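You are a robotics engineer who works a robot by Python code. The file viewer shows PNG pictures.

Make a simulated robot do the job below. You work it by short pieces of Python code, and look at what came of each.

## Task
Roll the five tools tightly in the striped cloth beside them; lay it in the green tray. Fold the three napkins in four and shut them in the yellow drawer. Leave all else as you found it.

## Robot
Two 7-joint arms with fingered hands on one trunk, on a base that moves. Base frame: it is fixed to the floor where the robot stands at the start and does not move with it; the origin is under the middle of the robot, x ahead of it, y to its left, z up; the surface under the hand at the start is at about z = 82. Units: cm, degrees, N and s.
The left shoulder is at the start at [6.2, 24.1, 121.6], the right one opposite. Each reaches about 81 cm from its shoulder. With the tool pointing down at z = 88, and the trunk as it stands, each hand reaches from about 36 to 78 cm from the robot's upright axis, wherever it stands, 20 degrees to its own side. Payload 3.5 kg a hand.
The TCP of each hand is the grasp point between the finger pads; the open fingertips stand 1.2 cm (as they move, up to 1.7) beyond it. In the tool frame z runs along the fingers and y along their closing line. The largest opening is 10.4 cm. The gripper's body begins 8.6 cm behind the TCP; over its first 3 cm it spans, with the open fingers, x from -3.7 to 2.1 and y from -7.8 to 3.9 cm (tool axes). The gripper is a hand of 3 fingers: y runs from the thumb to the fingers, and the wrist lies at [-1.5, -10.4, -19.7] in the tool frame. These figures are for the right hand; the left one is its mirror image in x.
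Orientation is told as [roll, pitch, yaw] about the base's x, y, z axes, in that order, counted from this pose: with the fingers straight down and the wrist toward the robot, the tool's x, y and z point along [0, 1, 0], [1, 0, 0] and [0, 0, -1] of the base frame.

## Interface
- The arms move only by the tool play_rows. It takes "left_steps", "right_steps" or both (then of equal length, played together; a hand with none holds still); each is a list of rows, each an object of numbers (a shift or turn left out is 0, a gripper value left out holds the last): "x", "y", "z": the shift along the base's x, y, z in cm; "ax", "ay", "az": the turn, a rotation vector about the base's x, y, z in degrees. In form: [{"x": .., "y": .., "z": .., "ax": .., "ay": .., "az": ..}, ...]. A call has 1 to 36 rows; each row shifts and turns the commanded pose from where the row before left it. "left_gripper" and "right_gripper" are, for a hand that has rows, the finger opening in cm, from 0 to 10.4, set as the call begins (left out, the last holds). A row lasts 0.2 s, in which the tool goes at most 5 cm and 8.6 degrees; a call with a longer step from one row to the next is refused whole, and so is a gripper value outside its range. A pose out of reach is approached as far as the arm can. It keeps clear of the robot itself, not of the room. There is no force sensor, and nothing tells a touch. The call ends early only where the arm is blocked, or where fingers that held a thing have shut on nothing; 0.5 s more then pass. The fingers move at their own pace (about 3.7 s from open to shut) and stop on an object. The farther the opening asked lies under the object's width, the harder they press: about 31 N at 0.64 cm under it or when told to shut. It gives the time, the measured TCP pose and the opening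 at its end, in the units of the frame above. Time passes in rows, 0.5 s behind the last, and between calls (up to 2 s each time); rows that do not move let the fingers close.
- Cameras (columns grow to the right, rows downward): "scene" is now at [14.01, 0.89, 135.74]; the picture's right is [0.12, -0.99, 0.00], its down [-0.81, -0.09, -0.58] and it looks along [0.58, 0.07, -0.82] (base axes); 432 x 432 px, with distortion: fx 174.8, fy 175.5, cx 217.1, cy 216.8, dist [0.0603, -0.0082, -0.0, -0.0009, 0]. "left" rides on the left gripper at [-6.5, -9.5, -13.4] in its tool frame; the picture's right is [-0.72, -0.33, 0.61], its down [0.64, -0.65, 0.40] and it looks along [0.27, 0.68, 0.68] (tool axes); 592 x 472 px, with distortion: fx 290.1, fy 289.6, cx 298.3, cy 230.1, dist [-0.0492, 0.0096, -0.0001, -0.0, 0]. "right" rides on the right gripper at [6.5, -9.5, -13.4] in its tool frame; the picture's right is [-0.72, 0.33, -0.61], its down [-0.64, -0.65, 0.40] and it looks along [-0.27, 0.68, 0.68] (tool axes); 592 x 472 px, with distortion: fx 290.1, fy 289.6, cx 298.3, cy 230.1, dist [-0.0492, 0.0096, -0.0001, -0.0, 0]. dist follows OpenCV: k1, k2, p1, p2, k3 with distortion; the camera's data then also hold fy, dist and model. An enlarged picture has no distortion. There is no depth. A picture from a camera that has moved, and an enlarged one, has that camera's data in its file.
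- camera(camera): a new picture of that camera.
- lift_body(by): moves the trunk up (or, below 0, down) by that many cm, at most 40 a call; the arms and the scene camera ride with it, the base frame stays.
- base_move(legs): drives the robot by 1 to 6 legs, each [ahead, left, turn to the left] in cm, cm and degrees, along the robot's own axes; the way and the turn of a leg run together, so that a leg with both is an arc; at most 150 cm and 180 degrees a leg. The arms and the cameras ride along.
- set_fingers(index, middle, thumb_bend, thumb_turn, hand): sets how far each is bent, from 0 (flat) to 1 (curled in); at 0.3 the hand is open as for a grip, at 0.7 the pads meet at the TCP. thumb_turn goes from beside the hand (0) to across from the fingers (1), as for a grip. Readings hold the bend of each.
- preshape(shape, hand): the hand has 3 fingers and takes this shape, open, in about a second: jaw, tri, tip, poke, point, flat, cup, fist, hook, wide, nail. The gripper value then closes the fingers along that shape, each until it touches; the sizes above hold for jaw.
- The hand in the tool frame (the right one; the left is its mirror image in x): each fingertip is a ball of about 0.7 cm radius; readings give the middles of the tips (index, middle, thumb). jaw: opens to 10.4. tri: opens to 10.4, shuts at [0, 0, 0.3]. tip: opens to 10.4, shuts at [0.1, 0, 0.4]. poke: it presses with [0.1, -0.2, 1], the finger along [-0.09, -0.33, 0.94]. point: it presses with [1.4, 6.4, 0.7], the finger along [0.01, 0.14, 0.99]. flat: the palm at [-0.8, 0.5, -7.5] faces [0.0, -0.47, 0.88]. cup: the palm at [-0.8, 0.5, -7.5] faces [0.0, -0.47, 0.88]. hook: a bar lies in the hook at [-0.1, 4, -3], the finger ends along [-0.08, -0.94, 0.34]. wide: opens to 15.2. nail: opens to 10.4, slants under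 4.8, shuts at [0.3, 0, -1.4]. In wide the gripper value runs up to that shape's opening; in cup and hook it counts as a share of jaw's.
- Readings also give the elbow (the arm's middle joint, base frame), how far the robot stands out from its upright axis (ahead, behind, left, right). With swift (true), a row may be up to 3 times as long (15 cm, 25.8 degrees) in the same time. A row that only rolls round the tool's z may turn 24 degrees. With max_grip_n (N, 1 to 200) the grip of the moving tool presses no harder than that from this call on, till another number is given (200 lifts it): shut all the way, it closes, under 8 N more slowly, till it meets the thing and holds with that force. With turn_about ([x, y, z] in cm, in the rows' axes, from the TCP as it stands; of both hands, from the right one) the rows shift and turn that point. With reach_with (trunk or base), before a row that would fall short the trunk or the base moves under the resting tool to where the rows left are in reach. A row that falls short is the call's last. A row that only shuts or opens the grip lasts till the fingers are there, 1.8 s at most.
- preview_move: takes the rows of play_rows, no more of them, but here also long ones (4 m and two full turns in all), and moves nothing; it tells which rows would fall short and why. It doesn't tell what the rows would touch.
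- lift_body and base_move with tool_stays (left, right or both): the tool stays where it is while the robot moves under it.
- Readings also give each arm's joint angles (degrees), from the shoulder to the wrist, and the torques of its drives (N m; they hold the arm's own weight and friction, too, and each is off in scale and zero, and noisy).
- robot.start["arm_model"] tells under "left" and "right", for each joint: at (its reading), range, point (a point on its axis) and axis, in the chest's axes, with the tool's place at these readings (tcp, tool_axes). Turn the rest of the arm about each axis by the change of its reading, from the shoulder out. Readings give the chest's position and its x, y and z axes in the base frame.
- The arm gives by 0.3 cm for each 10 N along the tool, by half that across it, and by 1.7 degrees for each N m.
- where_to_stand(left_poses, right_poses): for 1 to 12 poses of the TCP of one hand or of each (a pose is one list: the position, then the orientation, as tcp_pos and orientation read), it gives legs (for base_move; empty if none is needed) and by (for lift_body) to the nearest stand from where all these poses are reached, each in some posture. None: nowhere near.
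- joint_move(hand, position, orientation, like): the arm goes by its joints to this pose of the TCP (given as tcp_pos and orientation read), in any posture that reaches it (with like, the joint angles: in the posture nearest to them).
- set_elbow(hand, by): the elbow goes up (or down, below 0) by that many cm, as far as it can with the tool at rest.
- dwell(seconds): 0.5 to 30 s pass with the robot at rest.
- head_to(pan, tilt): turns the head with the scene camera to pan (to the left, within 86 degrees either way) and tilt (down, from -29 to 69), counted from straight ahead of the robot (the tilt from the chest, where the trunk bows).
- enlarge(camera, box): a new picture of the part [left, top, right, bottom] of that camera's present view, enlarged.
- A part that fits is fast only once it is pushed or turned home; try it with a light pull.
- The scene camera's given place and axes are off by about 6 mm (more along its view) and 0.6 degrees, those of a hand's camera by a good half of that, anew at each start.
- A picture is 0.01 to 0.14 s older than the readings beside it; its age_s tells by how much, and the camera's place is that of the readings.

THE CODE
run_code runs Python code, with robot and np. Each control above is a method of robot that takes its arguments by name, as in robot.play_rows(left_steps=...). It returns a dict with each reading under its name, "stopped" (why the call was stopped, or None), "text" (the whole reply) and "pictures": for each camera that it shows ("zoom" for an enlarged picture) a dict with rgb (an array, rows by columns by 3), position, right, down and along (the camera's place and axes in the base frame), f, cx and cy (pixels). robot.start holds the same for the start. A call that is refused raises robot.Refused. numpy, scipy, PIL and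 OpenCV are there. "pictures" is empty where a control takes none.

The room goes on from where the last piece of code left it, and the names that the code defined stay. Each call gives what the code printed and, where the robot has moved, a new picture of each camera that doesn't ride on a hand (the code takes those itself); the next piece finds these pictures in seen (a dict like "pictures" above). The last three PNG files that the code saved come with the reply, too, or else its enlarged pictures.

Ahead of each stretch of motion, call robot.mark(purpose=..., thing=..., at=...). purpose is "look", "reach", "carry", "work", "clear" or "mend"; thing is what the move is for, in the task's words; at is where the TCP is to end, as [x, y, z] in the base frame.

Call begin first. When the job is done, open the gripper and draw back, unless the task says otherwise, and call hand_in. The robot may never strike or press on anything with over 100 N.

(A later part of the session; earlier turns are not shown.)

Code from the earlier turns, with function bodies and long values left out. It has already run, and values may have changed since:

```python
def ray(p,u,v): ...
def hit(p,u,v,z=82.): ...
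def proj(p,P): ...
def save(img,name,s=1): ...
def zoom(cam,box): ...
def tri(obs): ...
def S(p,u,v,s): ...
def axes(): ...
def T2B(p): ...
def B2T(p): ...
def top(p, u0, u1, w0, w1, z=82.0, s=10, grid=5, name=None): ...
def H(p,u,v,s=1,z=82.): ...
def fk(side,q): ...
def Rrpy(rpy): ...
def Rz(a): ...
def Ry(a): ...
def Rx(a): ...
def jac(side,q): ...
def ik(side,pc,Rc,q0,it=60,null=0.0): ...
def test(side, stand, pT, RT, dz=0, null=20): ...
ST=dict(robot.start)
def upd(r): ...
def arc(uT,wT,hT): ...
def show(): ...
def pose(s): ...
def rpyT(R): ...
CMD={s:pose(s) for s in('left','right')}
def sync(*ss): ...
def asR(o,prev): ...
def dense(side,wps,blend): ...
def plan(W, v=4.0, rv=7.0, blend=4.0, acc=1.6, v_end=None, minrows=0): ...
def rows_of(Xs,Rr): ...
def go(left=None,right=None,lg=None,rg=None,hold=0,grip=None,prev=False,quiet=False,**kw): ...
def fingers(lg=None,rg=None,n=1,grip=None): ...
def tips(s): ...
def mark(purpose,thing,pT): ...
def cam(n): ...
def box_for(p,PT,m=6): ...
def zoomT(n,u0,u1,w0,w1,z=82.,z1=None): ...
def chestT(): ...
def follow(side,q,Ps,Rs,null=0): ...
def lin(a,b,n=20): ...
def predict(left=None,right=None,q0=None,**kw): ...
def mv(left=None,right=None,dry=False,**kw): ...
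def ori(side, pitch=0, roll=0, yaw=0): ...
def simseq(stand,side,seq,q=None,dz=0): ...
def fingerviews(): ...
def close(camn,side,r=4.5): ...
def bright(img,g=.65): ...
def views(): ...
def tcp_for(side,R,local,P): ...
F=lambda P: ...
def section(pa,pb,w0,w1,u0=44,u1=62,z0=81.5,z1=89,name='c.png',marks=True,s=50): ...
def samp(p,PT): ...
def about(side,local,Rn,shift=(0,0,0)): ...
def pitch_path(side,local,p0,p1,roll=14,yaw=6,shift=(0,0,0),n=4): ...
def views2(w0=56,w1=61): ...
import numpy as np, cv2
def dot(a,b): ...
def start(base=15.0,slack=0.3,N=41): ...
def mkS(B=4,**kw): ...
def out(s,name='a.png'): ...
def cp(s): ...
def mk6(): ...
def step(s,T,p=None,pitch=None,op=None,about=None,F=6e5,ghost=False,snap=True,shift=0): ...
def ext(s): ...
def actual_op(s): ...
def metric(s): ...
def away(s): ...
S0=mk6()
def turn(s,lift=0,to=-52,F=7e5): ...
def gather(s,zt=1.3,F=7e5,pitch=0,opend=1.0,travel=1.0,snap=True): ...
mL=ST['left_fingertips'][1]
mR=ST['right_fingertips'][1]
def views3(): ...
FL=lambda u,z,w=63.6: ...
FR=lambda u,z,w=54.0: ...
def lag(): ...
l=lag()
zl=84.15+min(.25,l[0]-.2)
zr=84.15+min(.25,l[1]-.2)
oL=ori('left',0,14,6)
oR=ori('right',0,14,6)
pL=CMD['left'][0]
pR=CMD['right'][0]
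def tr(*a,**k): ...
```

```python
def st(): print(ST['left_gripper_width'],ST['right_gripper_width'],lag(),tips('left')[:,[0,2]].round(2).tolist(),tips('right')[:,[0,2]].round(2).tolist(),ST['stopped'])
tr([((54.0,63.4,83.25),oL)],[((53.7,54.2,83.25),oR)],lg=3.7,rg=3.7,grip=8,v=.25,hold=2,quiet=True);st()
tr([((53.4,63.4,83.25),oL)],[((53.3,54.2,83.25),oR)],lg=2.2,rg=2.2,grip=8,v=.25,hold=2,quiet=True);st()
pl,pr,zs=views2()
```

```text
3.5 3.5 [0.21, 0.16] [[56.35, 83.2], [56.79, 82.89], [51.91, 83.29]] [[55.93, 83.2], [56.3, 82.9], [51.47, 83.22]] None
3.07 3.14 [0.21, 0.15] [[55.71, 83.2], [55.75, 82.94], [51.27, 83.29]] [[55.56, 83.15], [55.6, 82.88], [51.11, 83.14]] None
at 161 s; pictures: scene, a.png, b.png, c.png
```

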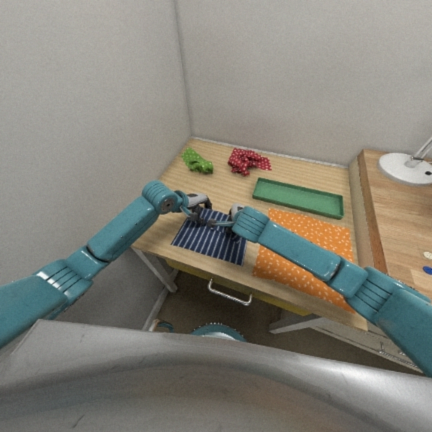

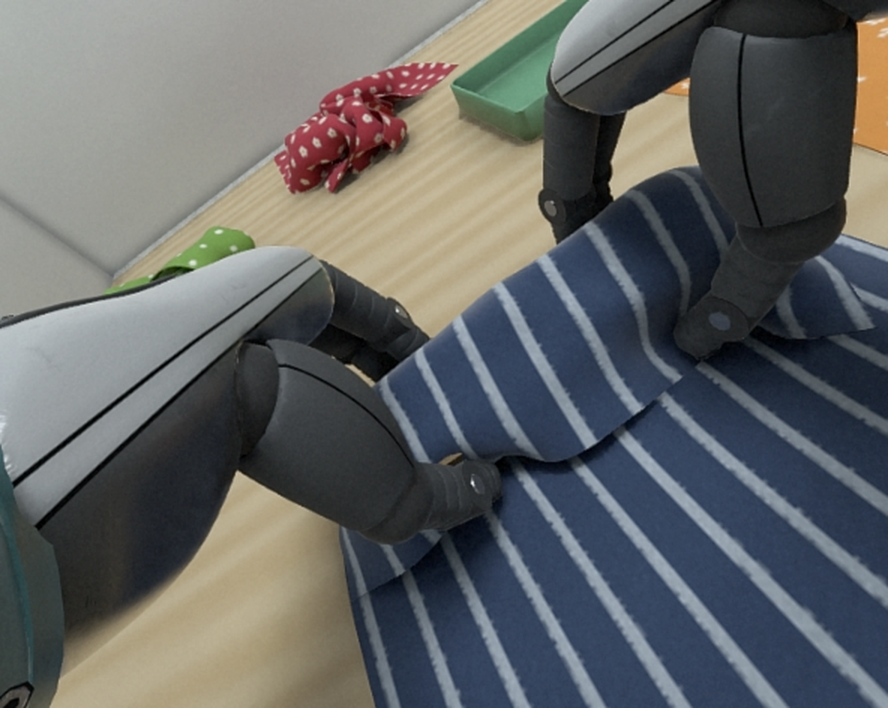

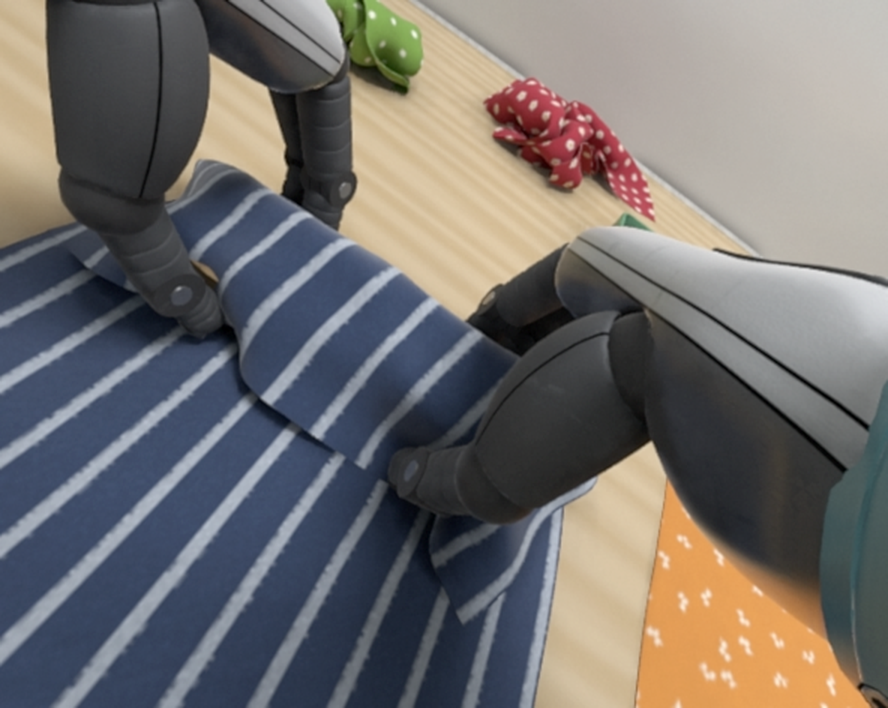

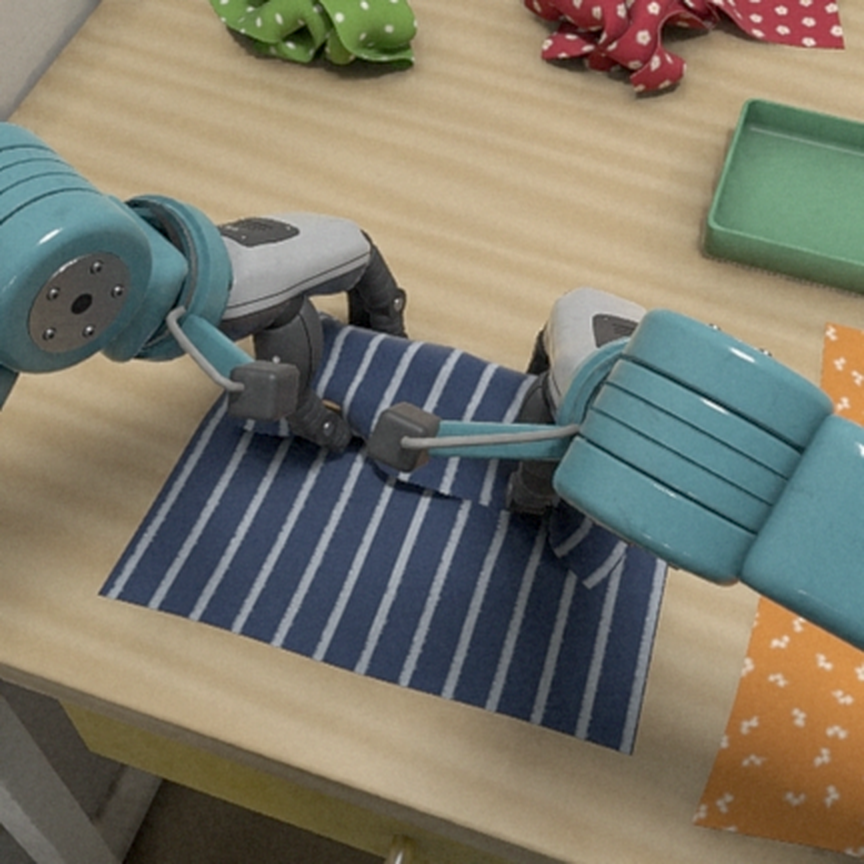

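```python
save(bright(zoomT('right',49.5,54,60,67,z=82,z1=86)['rgb'],.55),'a.png',1.6);save(bright(zoomT('left',49.5,54,60,66,z=82,z1=86)['rgb'],.55),'b.png',1.6)
a=section(pl,pr,56,61,name=None,u0=44,u1=62);b=section(pl,zs,55.5,58.5,name=None,u0=44,u1=62);save(np.vstack([a,b]),'c.png')
```

```text
at 162 s; pictures: a.png, b.png, c.png
```

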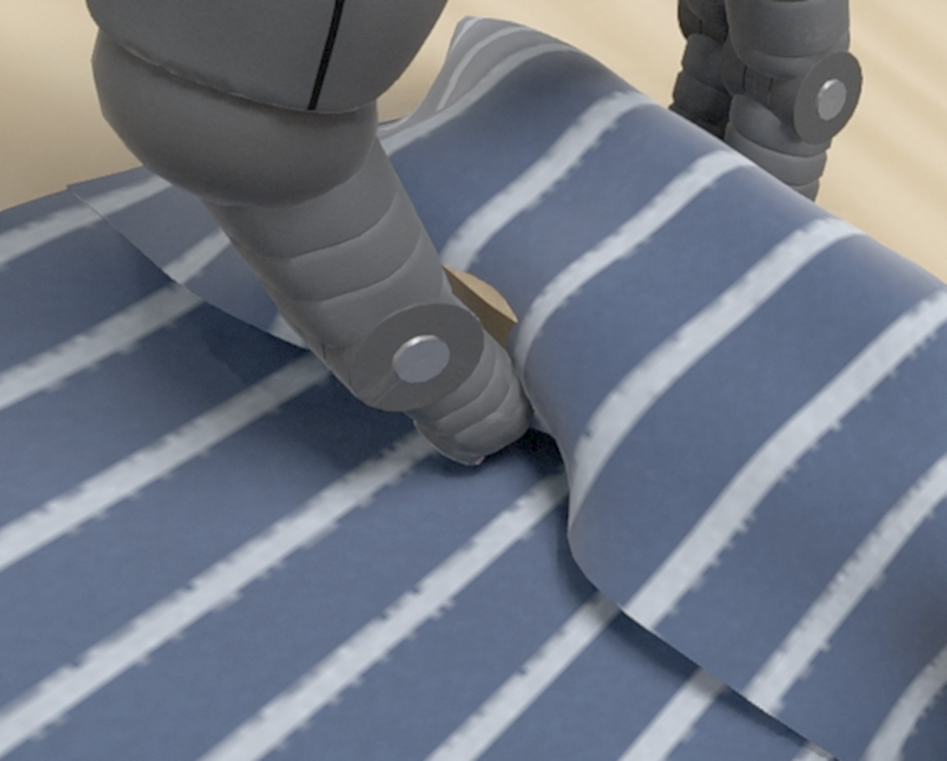

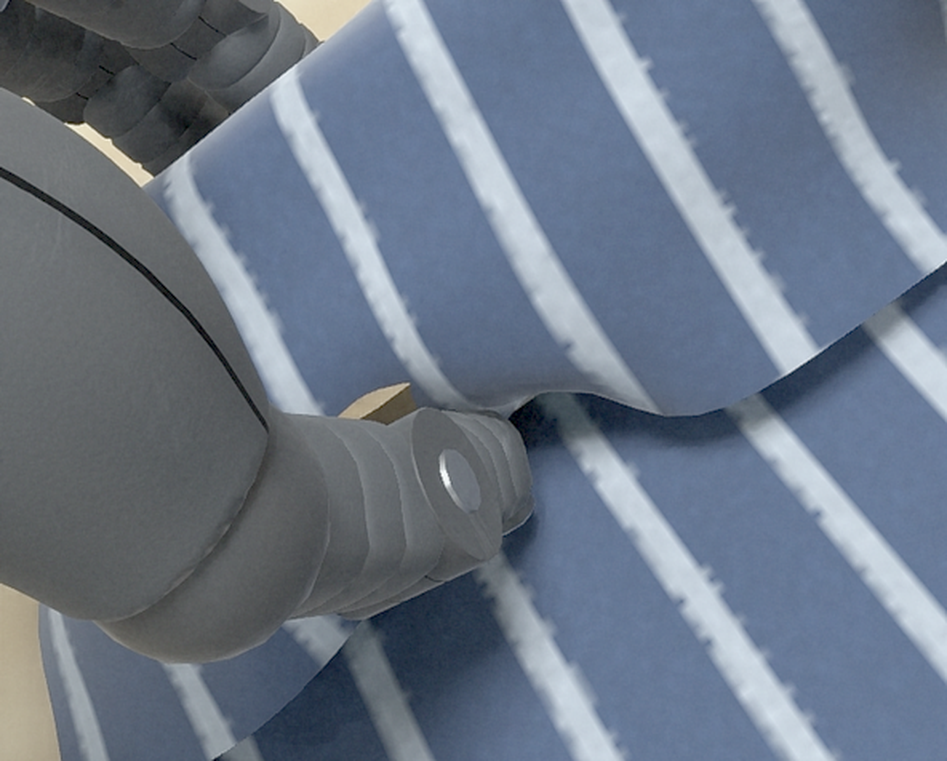

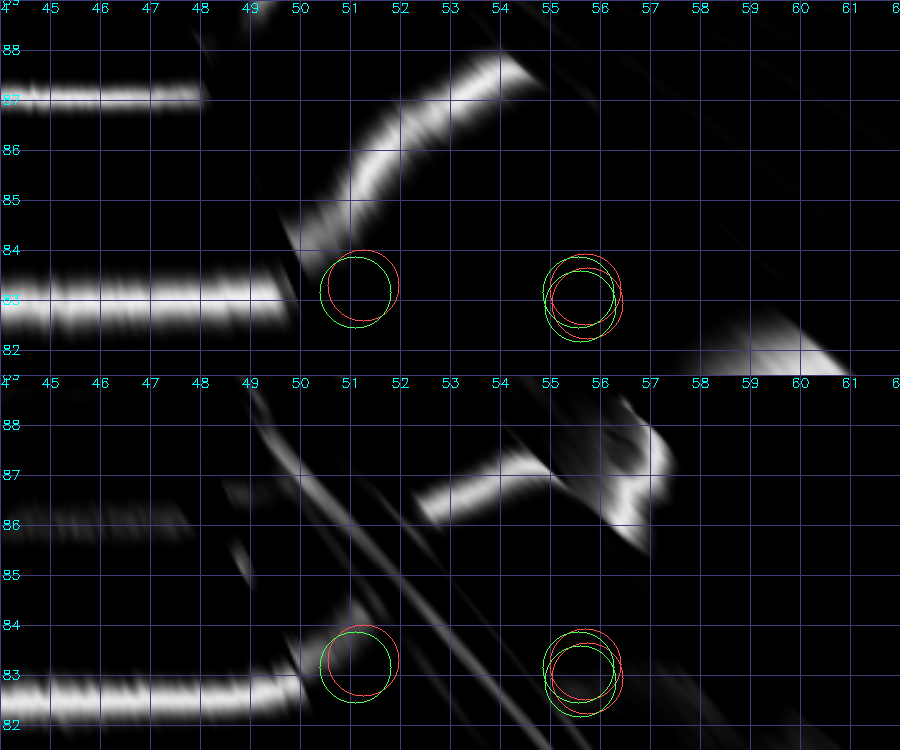

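```python
thl=ST['left_fingertips'][2];thr=ST['right_fingertips'][2]
Lp=pitch_path('left',thl,0,-52,shift=(1.5,0,.25));Rp=pitch_path('right',thr,0,-52,shift=(1.6,0,.25))
mv(Lp+[(Lp[-1][0]+[0,9,.5],None)],Rp+[(Rp[-1][0]+[0,-9,.5],None)],dry=True)
tr(pitch_path('left',thl,0,-27,shift=(.8,0,.1)),pitch_path('right',thr,0,-27,shift=(.9,0,.1)),lg=1.2,rg=1.2,grip=6,rv=3.5,v=1,acc=.5,quiet=True);st()
pl,pr,zs=views2()
```

```text
left q [  7.  34. -26.  97.   9.   8.  26.] elb end [ 6. 84. 96.] max w 83.9 min z 93.1 err 0.0
right q [ 36.  31. -89. 107. -61. -81. 106.] elb end [34. 11. 98.] max w 19.7 min z 96.0 err 0.0
12 rows: every row is in reach
left fingertips at the last pose, as now bent (base frame): [[86.4, 27.1, 87.3], [87.6, 28.3, 87.1], [84.8, 29.4, 83.8]]
right fingertips at the last pose, as now bent (base frame): [[71.8, 6.3, 87.2], [71.1, 4.7, 87.2], [68.9, 6.9, 83.9]]
2.23 2.28 [0.05, 0.17] [[55.41, 84.9], [55.74, 84.81], [52.76, 83.56]] [[55.32, 85.01], [55.85, 84.97], [52.42, 83.76]] None
at 165 s; pictures: scene, a.png, b.png, c.png
```

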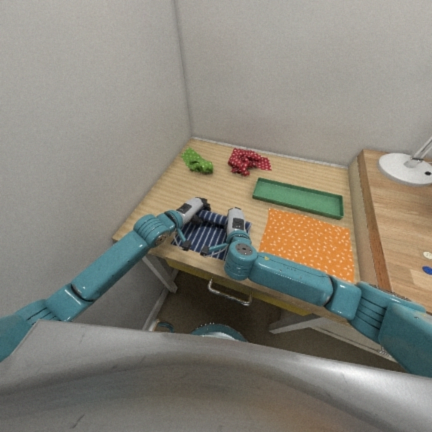

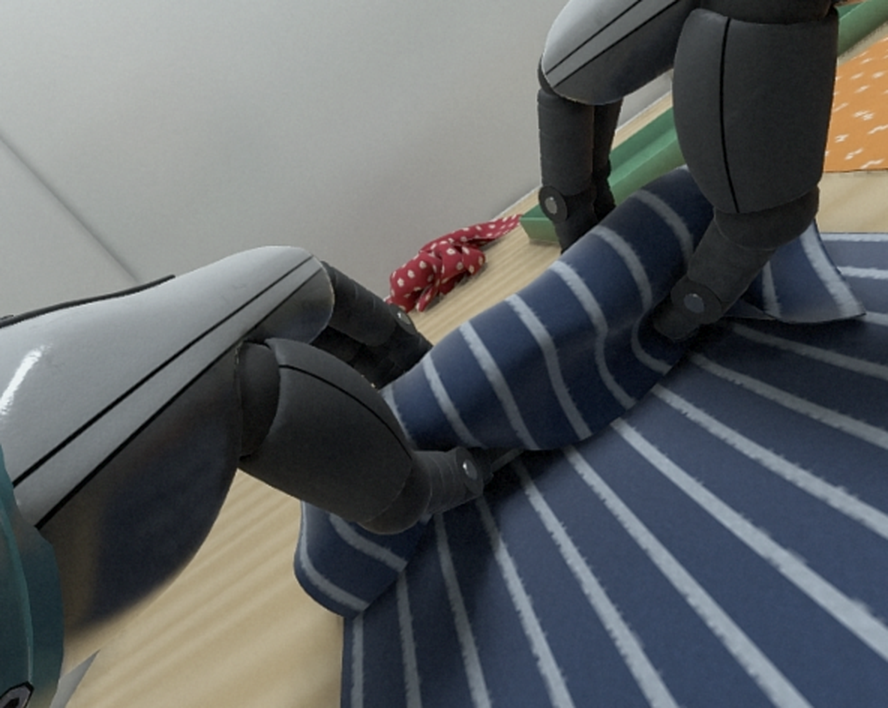

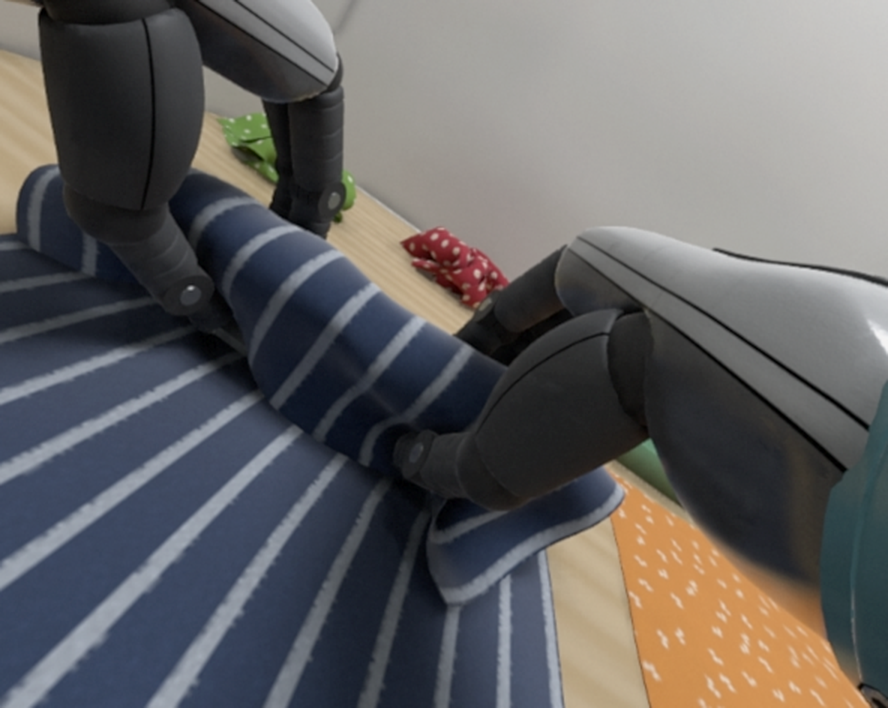

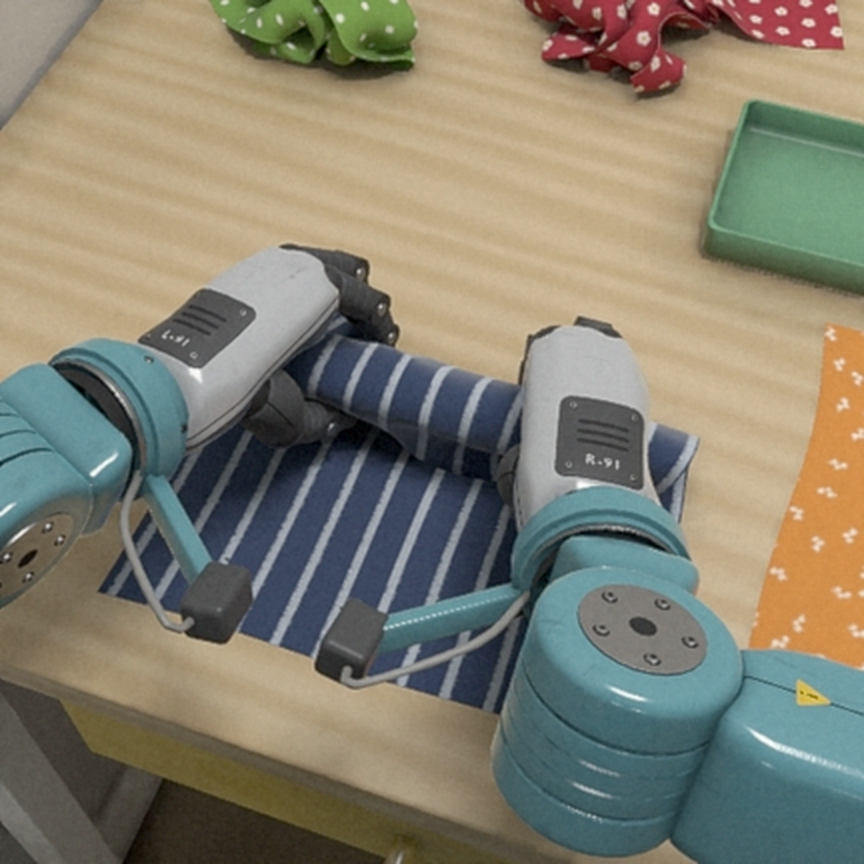

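```python
thl=ST['left_fingertips'][2];thr=ST['right_fingertips'][2]
Lp=pitch_path('left',thl,-27,-52,shift=(.3,0,-.05));Rp=pitch_path('right',thr,-27,-52,shift=(.6,0,-.05))
tr(Lp,Rp,rv=3.5,v=1,acc=.5);st()
pl,pr,zs=views2()
```

```text
t 168.8 stop None | base [ 7.1 43. ] 13.2 out [54.0, 24.0, 40.0, 34.0] chest [ 11.   43.9 121.8]
  left [53.76 63.41 84.66] [ -6.3 -51.8  -9.6] w 1.96 [0.64, 0.62, 0.63, 1.0] elb [ 6. 77. 93.] q [  3.  20. -26.  99.   3.   2.  17.]
  right [53.97 54.2  84.82] [  6.4 -51.4   9.4] w 1.6 [0.64, 0.65, 0.63, 1.0] elb [34. 20. 96.] q [ 37.  14. -88.  92. -59. -81. 103.]
1.96 1.6 [0.01, 0.0] [[54.93, 85.67], [55.31, 85.87], [53.05, 83.28]] [[55.04, 85.74], [55.38, 85.76], [53.15, 83.3]] None
at 169 s; pictures: scene, a.png, b.png, c.png
```

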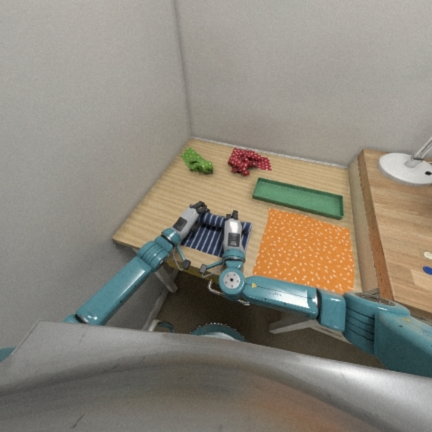

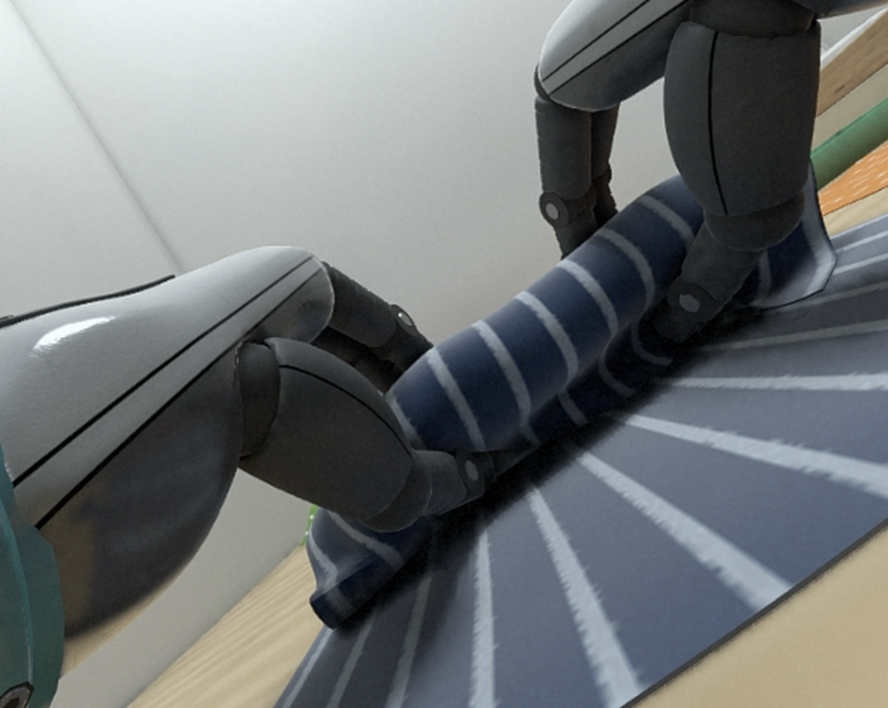

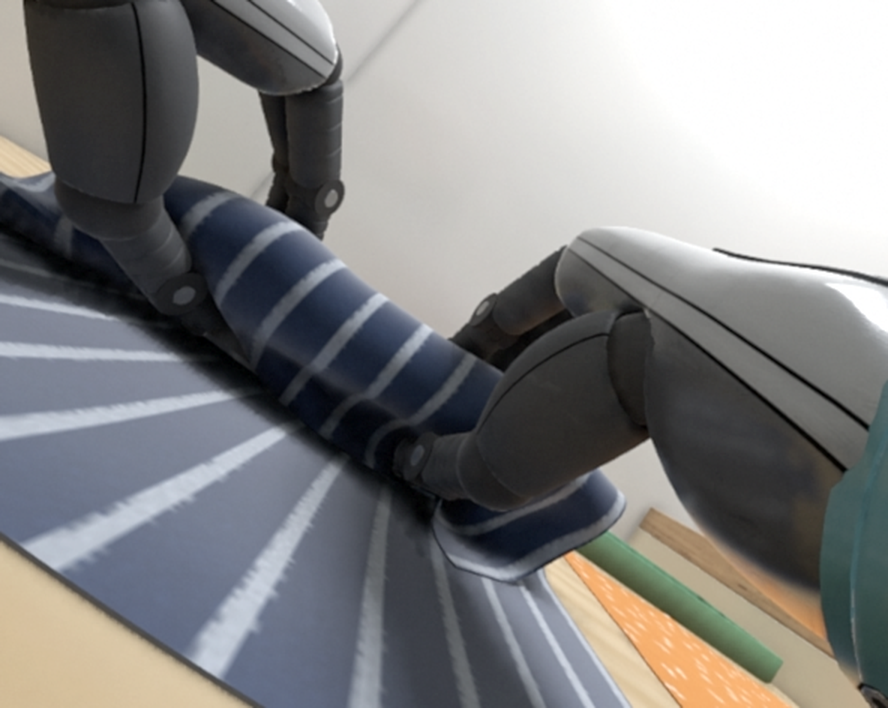

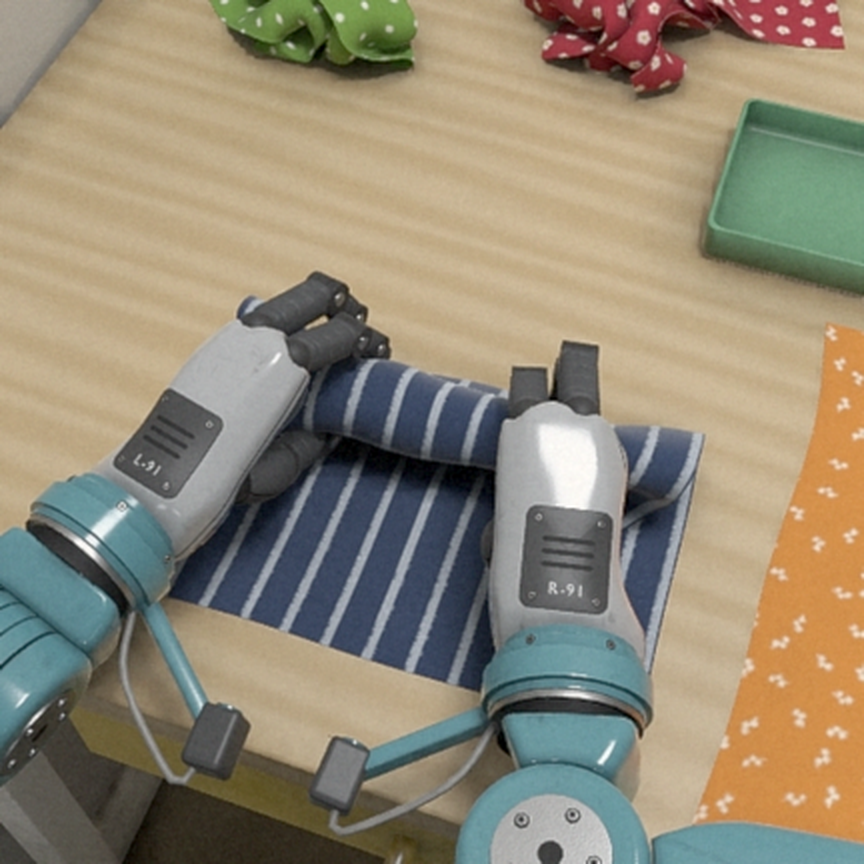

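```python
base=cp(S0);gather(base,zt=1.2,travel=.3,opend=1.2);turn(base,0)
for nm,f in {'keep':lambda s:None,'ease':lambda s:step(s,.8,op=float(np.median(actual_op(s))+.6)),'push':lambda s:step(s,.8,shift=-1.,F=1.5e5)}.items():
    s=cp(base);f(s);step(s,.7,ghost=True,snap=False);away(s);step(s,.5);print(nm,metric(s));base.fr+=s.fr
out(base,'a.png')
pL=CMD['left'][0];pR=CMD['right'][0]
mv([(pL+[0,4.5,0],None),(pL+[-.5,9,.7],None)],[(pR+[0,-4.5,0],None),(pR+[-.5,-9.5,.7],None)],dry=True)
```

```text
keep ('width', array([6.1, 6.1, 8.4, 5.1, 5.4]), 'wind', array([1.39, 1.39, 1.03, 1.32, 1.05]), 'free', array([9.3, 8.8, 5.6, 8.3, 8.8]))
ease ('width', array([5.6, 5.2, 6.3, 5.5, 5.5]), 'wind', array([1.39, 1.39, 1.31, 1.12, 1.43]), 'free', array([10.5,  9.5,  9.7, 10.2, 10.8]))
push ('width', array([5.9, 6.3, 6.6, 6.2, 5. ]), 'wind', array([1.4 , 1.4 , 1.18, 1.41, 1.2 ]), 'free', array([9.6, 8.6, 5.3, 5.9, 9. ]))
left q [  5.  35. -25.  97.   9.   8.  25.] elb end [ 6. 84. 96.] max w 83.8 min z 92.7 err 0.0
right q [ 35.  32. -89. 108. -61. -81. 106.] elb end [34. 11. 98.] max w 19.9 min z 95.8 err 0.0
5 rows: every row is in reach
left fingertips at the last pose, as now bent (base frame): [[85.5, 27.7, 86.4], [86.8, 28.8, 86.5], [84.5, 29.5, 84.0]]
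right fingertips at the last pose, as now bent (base frame): [[70.8, 6.3, 86.4], [70.1, 4.7, 86.4], [68.7, 6.5, 84.0]]
at 169 s; pictures: scene, a.png
```

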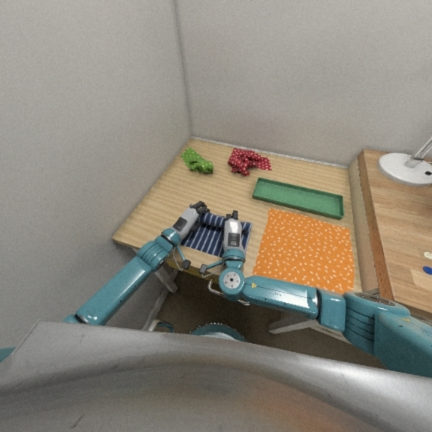

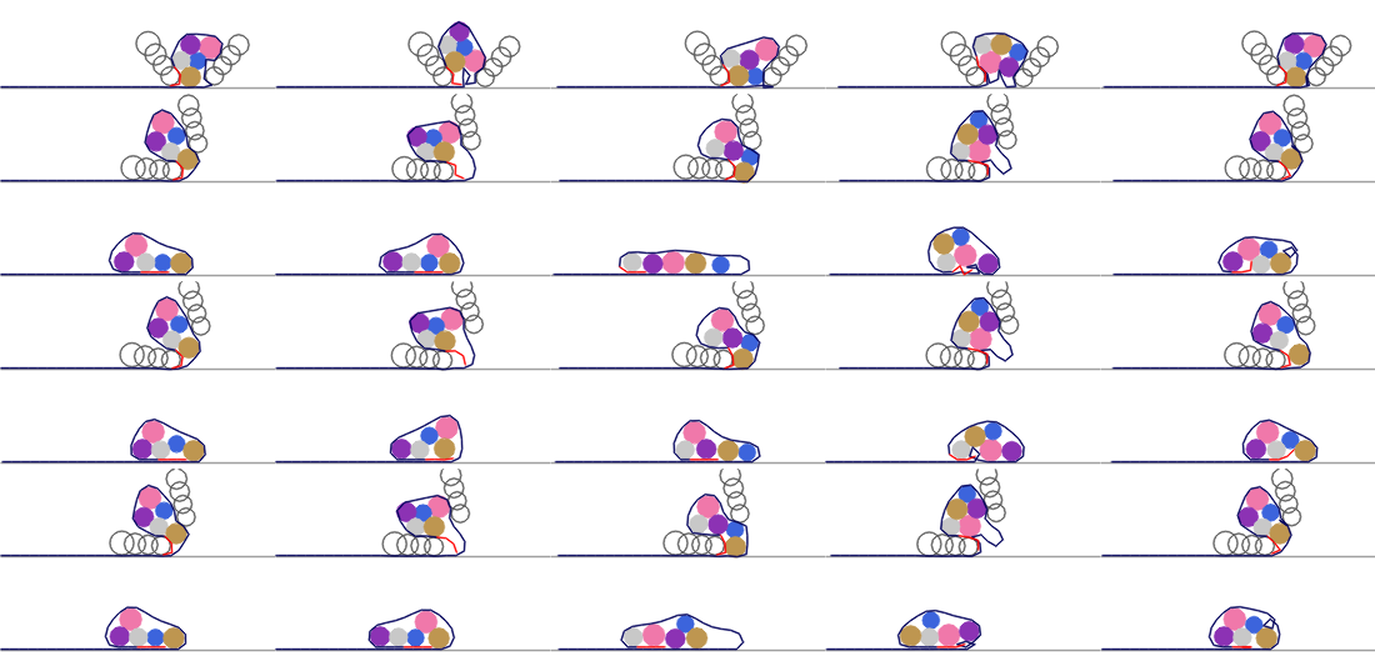

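```python
fingers(lg=2.6,rg=2.3,n=1)
tr([(pL+[0,4.8,0],None)],[(pR+[0,-5,0],None)],v=1.6,acc=.8);st()
pl,pr,zs=views2()
```

```text
t 171.4 stop None | base [ 7.1 43. ] 13.2 out [55.0, 24.0, 44.0, 39.0] chest [ 11.   43.8 121.9]
  left [53.73 68.19 84.69] [ -6.3 -51.7  -9.6] w 2.54 [0.61, 0.61, 0.61, 1.0] elb [ 6. 81. 94.] q [  5.  28. -26.  98.   7.   5.  21.]
  right [54.02 49.2  84.88] [  6.6 -51.8   9.4] w 2.17 [0.6, 0.61, 0.61, 1.0] elb [35. 15. 97.] q [ 36.  23. -89. 100. -60. -81. 105.]
2.54 2.17 [0.04, 0.06] [[55.1, 86.07], [55.4, 85.91], [52.61, 82.91]] [[55.35, 86.24], [55.77, 86.06], [53.06, 83.06]] None
at 172 s; pictures: scene, a.png, b.png, c.png
```

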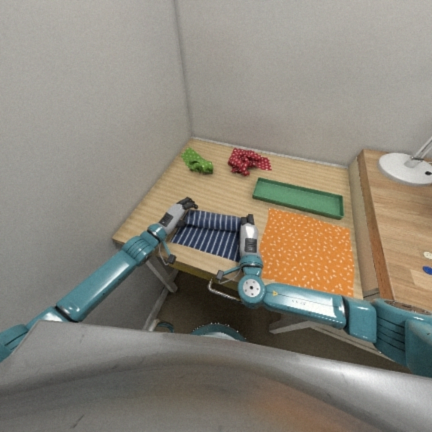

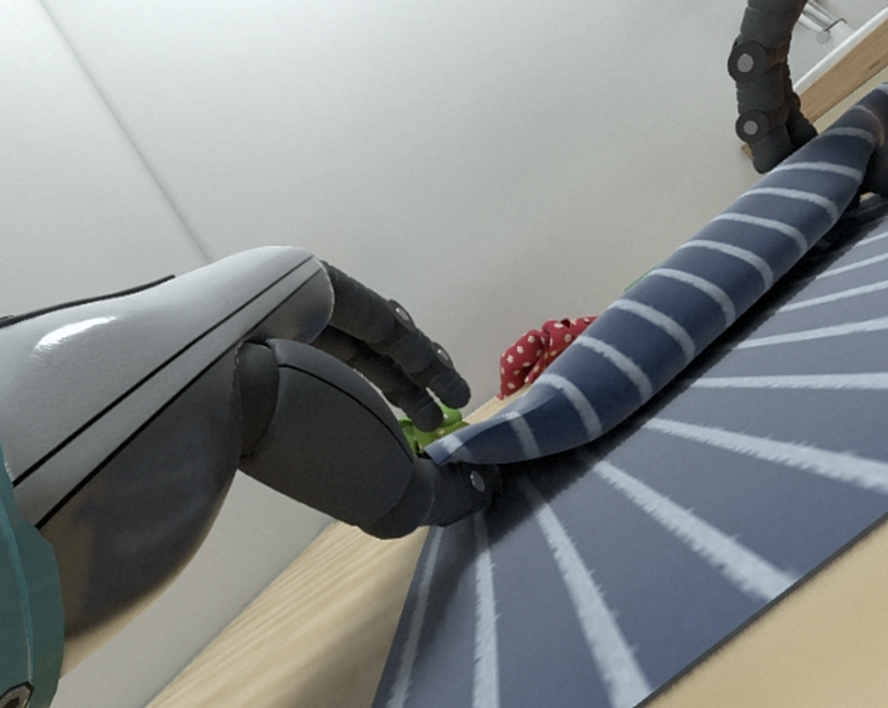

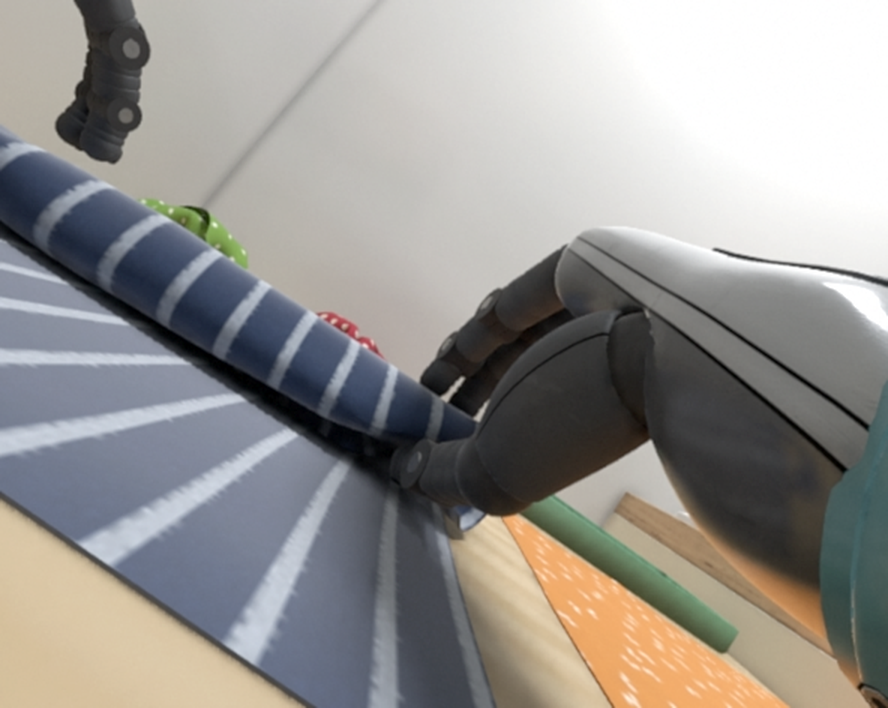

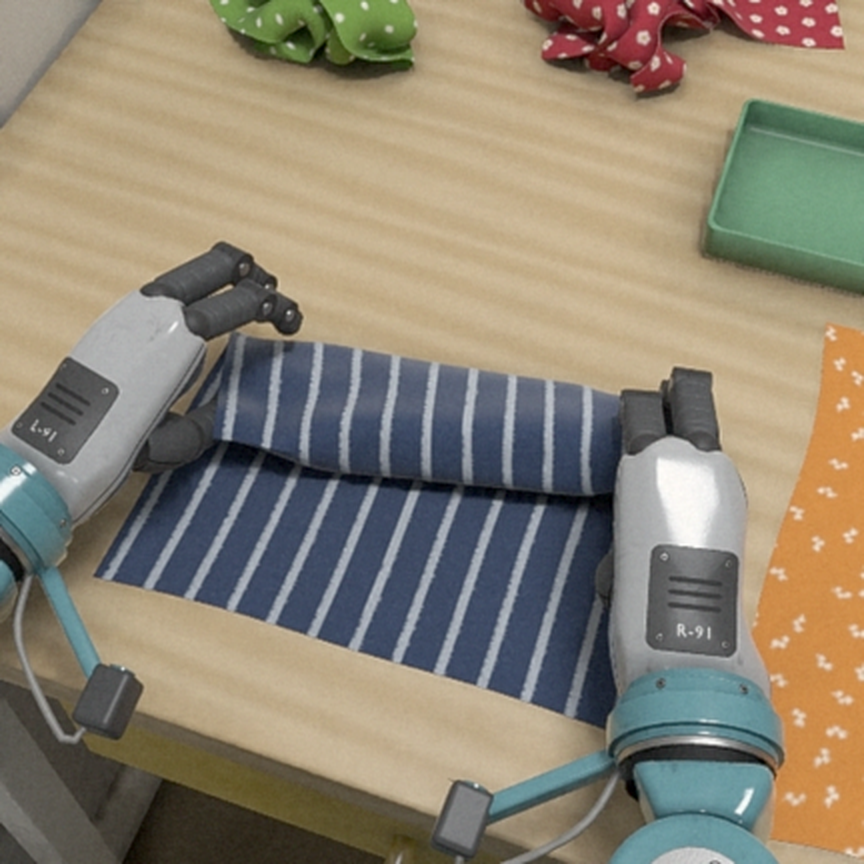

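```python
pL=CMD['left'][0];pR=CMD['right'][0]
oL1=Rz(12)@ori('left',-52,14,6)
L=[(pL+[-.3,1,.3],None),(pL+[-.8,4.6,.5],oL1),(pL+[-.8,4.8,5],Rz(8)@ori('left',-40,14,6)),((52.5,63.4,89.5),ori('left',0,14,6))]
R=[(pR+[-.2,-1,.3],None),(pR+[-.6,-4.8,.6],None),(pR+[-.6,-4.8,5],ori('right',-40,14,6)),((52.5,54.2,89.5),ori('right',0,14,6))]
mv(L,R,dry=True,v=2,acc=.8,blend=1.2)
tr(L[:2],R[:2],v=1.6,acc=.8,blend=1,quiet=True)
zs=zoomT('scene',42,66,44,73,z1=88);save(bright(zs['rgb'],.8),'c.png',2)
```

```text
left q [ 34.  24. -33. 110.  35. -78.  28.] elb end [19. 82. 98.] max w 83.8 min z 93.0 err 0.0
right q [ 49.  16. -65. 110.  13. -91.  81.] elb end [ 40.  20. 101.] max w 20.1 min z 96.6 err 0.0
13 rows: every row is in reach
left fingertips at the last pose, as now bent (base frame): [[80.4, 20.3, 89.3], [81.4, 21.6, 89.0], [77.7, 23.3, 89.3]]
right fingertips at the last pose, as now bent (base frame): [[76.1, 14.2, 89.3], [75.3, 12.8, 88.9], [72.4, 15.6, 89.2]]
at 173 s; pictures: scene, c.png
```

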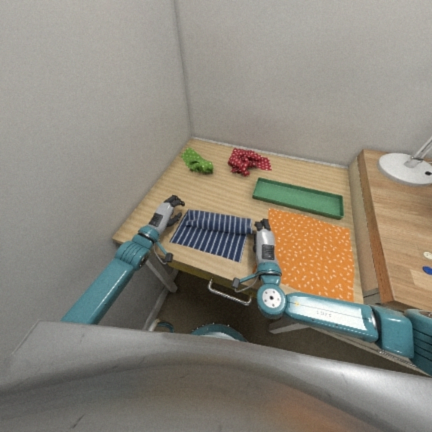

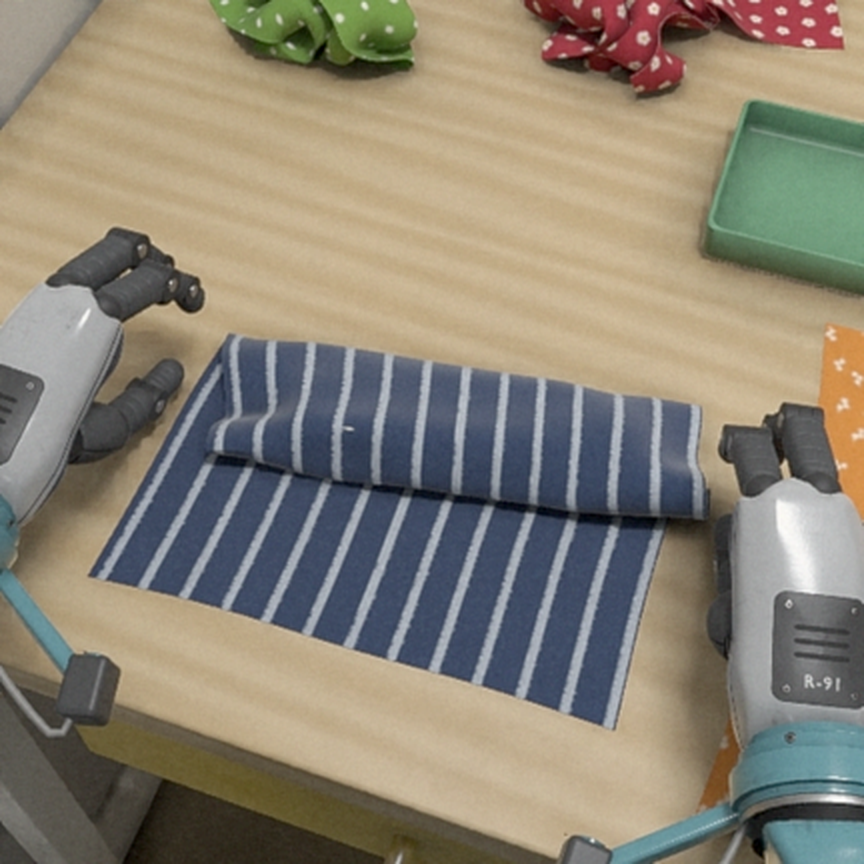

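```python
mark('work','striped cloth with the tools',(53,63.4,83.3))
oL=ori('left',0,14,6);oR=ori('right',0,14,6)
L=L[2:3]+[((53,63.4,88),oL)];R=R[2:3]+[((53,54.2,88),oR)]
tr(L,R,lg=8.4,rg=8.4,v=2.2,acc=.8,blend=2,grip=12)
pl,pr,zs=views3()
```

```text
Traceback (most recent call last):
  File "code80", line 5, in <module>
    tr(L,R,lg=8.4,rg=8.4,v=2.2,acc=.8,blend=2,grip=12)
    ~~^^^^^^^^^^^^^^^^^^^^^^^^^^^^^^^^^^^^^^^^^^^^^^^^
  File "code71", line 8, in tr
    try: mv(*a,**k); return True
         ~~^^^^^^^^
  File "code18", line 13, in mv
    elif E[:,1].max()>WALL: raise RuntimeError('elbow near wall %.1f'%E[:,1].max())
                            ^^^^^^^^^^^^^^^^^^^^^^^^^^^^^^^^^^^^^^^^^^^^^^^^^^^^^^^
RuntimeError: elbow near wall 83.7
at 173 s; pictures: none, as the robot has not moved
```

```python
show()
pL=CMD['left'][0]
L=[(pL+[0,-.8,4.5],Rz(10)@ori('left',-42,14,6)),((53,63.4,88),oL)]
mv(L,R,dry=True,v=2.2,acc=.8,blend=2)
WALL=84
tr(L,R,lg=8.4,rg=8.4,v=2.2,acc=.8,blend=2,grip=12)
pl,pr,zs=views3()
```

```text
t 172.9 stop None | base [ 7.1 43. ] 13.2 out [55.0, 24.0, 40.0, 44.0] chest [ 11.   43.8 121.9]
  left [52.94 72.83 85.14] [ -6.6 -51.5   2.3] w 2.59 [0.6, 0.61, 0.61, 1.0] elb [ 3. 76. 93.] q [ -3.  19. -13. 102.   4.   1.  16.]
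  right [53.39 44.38 85.44] [  6.6 -51.8   9.4] w 2.17 [0.6, 0.61, 0.61, 1.0] elb [34. 11. 98.] q [ 35.  32. -90. 108. -62. -82. 107.]
left q [ 31.  21. -30. 108.  33. -77.  24.] elb end [19. 80. 97.] max w 81.7 min z 92.8 err 0.0
right q [ 49.  17. -66. 108.  12. -88.  82.] elb end [ 40.  20. 101.] max w 19.8 min z 97.9 err 0.0
11 rows: every row is in reach
left fingertips at the last pose, as now bent (base frame): [[80.8, 20.0, 87.8], [81.8, 21.3, 87.4], [78.1, 23.1, 87.7]]
right fingertips at the last pose, as now bent (base frame): [[76.5, 13.9, 87.8], [75.7, 12.5, 87.4], [72.8, 15.3, 87.7]]
t 175.9 stop None | base [ 7.1 43. ] 13.2 out [58.0, 24.0, 41.0, 36.0] chest [ 11.   43.9 121.8]
  left [52.99 63.44 88.06] [-14.2  -0.1  -5.8] w 8.5 [0.38, 0.38, 0.37, 0.99] elb [19. 81. 97.] q [ 32.  22. -31. 108.  33. -76.  24.]
  right [53.   54.23 88.03] [14.1 -0.1  6.2] w 8.46 [0.38, 0.38, 0.37, 0.98] elb [ 40.  20. 100.] q [ 49.  17. -66. 108.  12. -88.  82.]
at 176 s; pictures: scene, c.png, b.png, a.png
```

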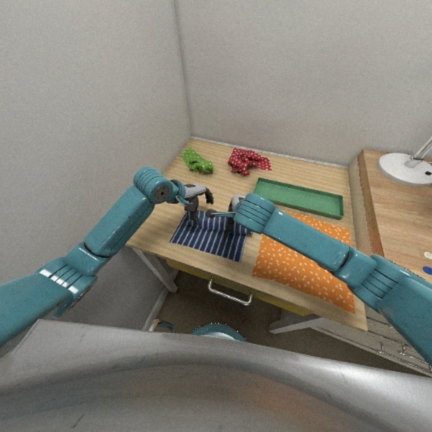

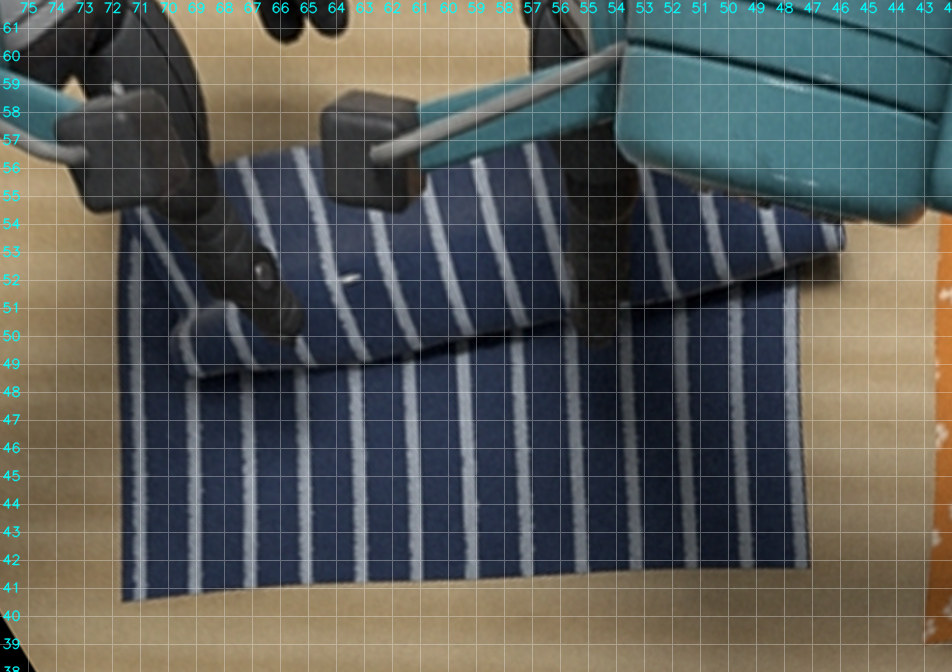

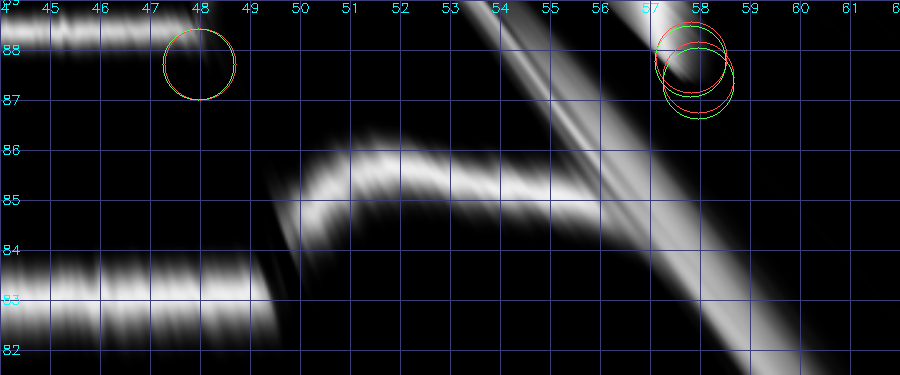

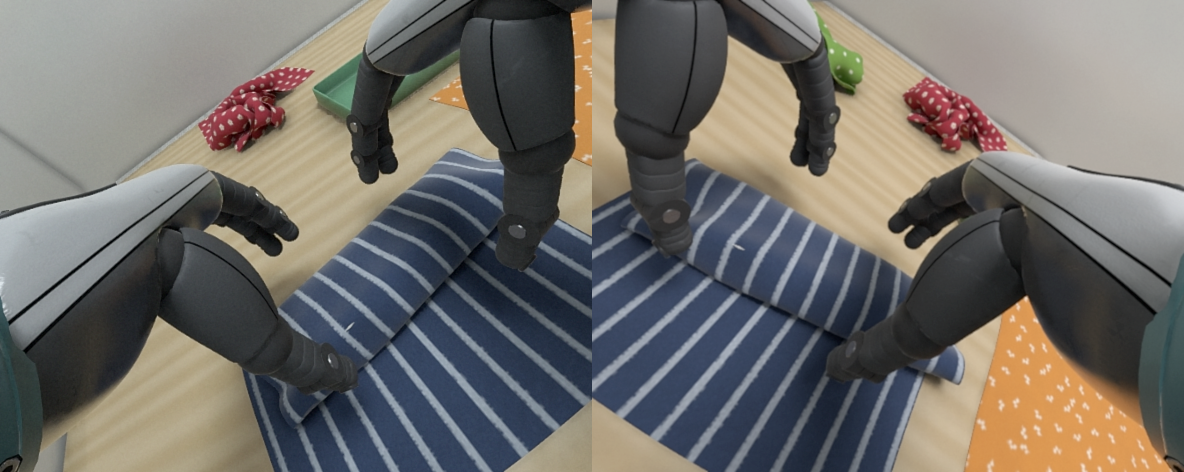

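```python
A1=cp(base);step(A1,.8,op=float(np.median(actual_op(A1))+.6),snap=False);step(A1,.7,ghost=True,snap=False);away(A1);step(A1,.5,snap=False);print(metric(A1))
def gather(s,zt=1.3,F=7e5,pitch=0,opend=1.0,travel=1.0,snap=True):
    a,b=ext(s); b=np.maximum(b,s.x.real.max(1)-.5); op=float((b-a).max()+1.6); c0=a-.7+op/2
    s.cur=(c0+8j,pitch,op); step(s,.4,p=c0+1j*zt,snap=False)
    step(s,1.3,op=opend,about='thumb',shift=travel*(op-2.8),F=F,snap=snap)
def release(s,snap=True):
    step(s,.5,op=float(np.median(actual_op(s))+.6),snap=False);step(s,.7,ghost=True,snap=False);away(s);step(s,.4,snap=snap)
res={}
for key,(zt,tr_,lift) in {'press,stay':(1.15,0.1,0),'press,half':(1.15,.5,0),'hover,half':(1.35,.5,0),'hover,travel':(1.35,.9,0),'press,half,lift':(1.15,.5,2.5)}.items():
    s=cp(A1)
    for k in range(2):
        gather(s,zt=zt,travel=tr_,opend=1.2);turn(s,lift);release(s);print(key,k,metric(s))
    res[key]=s
for i,k in enumerate(['press,half','hover,travel','press,half,lift']): out(res[k],'abc'[i]+'.png')
```

```text
('width', array([5.6, 5.2, 6.3, 5.5, 5.5]), 'wind', array([1.39, 1.39, 1.31, 1.12, 1.43]), 'free', array([10.5,  9.5,  9.7, 10.2, 10.8]))
press,stay 0 ('width', array([3.4, 7. , 3.5, 4.7, 6.5]), 'wind', array([1.64, 1.44, 1.54, 1.46, 1.39]), 'free', array([6.7, 4. , 3.9, 6.1, 4.9]))
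press,stay 1 ('width', array([4.6, 4.3, 4.2, 4.5, 8.2]), 'wind', array([1.86, 1.46, 1.7 , 1.46, 1.35]), 'free', array([ 1.2,  0.5, -0.5, -0.2, -1.6]))
press,half 0 ('width', array([4.7, 5.1, 6. , 5.4, 5.5]), 'wind', array([1.59, 1.48, 1.4 , 1.15, 1.32]), 'free', array([5.7, 4.9, 4.7, 6.9, 5.6]))
press,half 1 ('width', array([3.3, 5.3, 5.5, 5.1, 6.7]), 'wind', array([1.69, 1.75, 1.29, 1.39, 1.49]), 'free', array([ 1.3,  0.4, -2.1,  3.4, -1.6]))
hover,half 0 ('width', array([5.6, 4.5, 6. , 6.1, 5.8]), 'wind', array([1.25, 1.39, 1.38, 1.41, 1.41]), 'free', array([9. , 8.2, 8.4, 8.5, 9.5]))
hover,half 1 ('width', array([4.5, 6. , 5.5, 5. , 4.6]), 'wind', array([1.35, 1.52, 1.44, 1.69, 1.71]), 'free', array([7.6, 4.9, 6.6, 3. , 6.4]))
hover,travel 0 ('width', array([5.5, 5.1, 4.8, 6.3, 5.2]), 'wind', array([1.38, 1.4 , 1.53, 1.23, 1.39]), 'free', array([ 9.2,  8.1,  8.1,  8.9, 10.2]))
hover,travel 1 ('width', array([4.6, 5.5, 5. , 4.9, 4.4]), 'wind', array([1.37, 1.52, 1.59, 1.33, 1.52]), 'free', array([8.8, 5.9, 6.4, 8.1, 7.5]))
press,half,lift 0 ('width', array([4.6, 5.3, 6.3, 4.4, 5.2]), 'wind', array([1.6 , 1.46, 1.41, 1.3 , 1.31]), 'free', array([4.7, 3.1, 3.7, 2.5, 5.6]))
press,half,lift 1 ('width', array([4.8, 5.6, 4.5, 5.7, 4.5]), 'wind', array([1.67, 1.63, 0.99, 1.19, 1.24]), 'free', array([-1.1, -1.6, -7.1, -4.3, -1.4]))
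at 176 s; pictures: a.png, b.png, c.png
```

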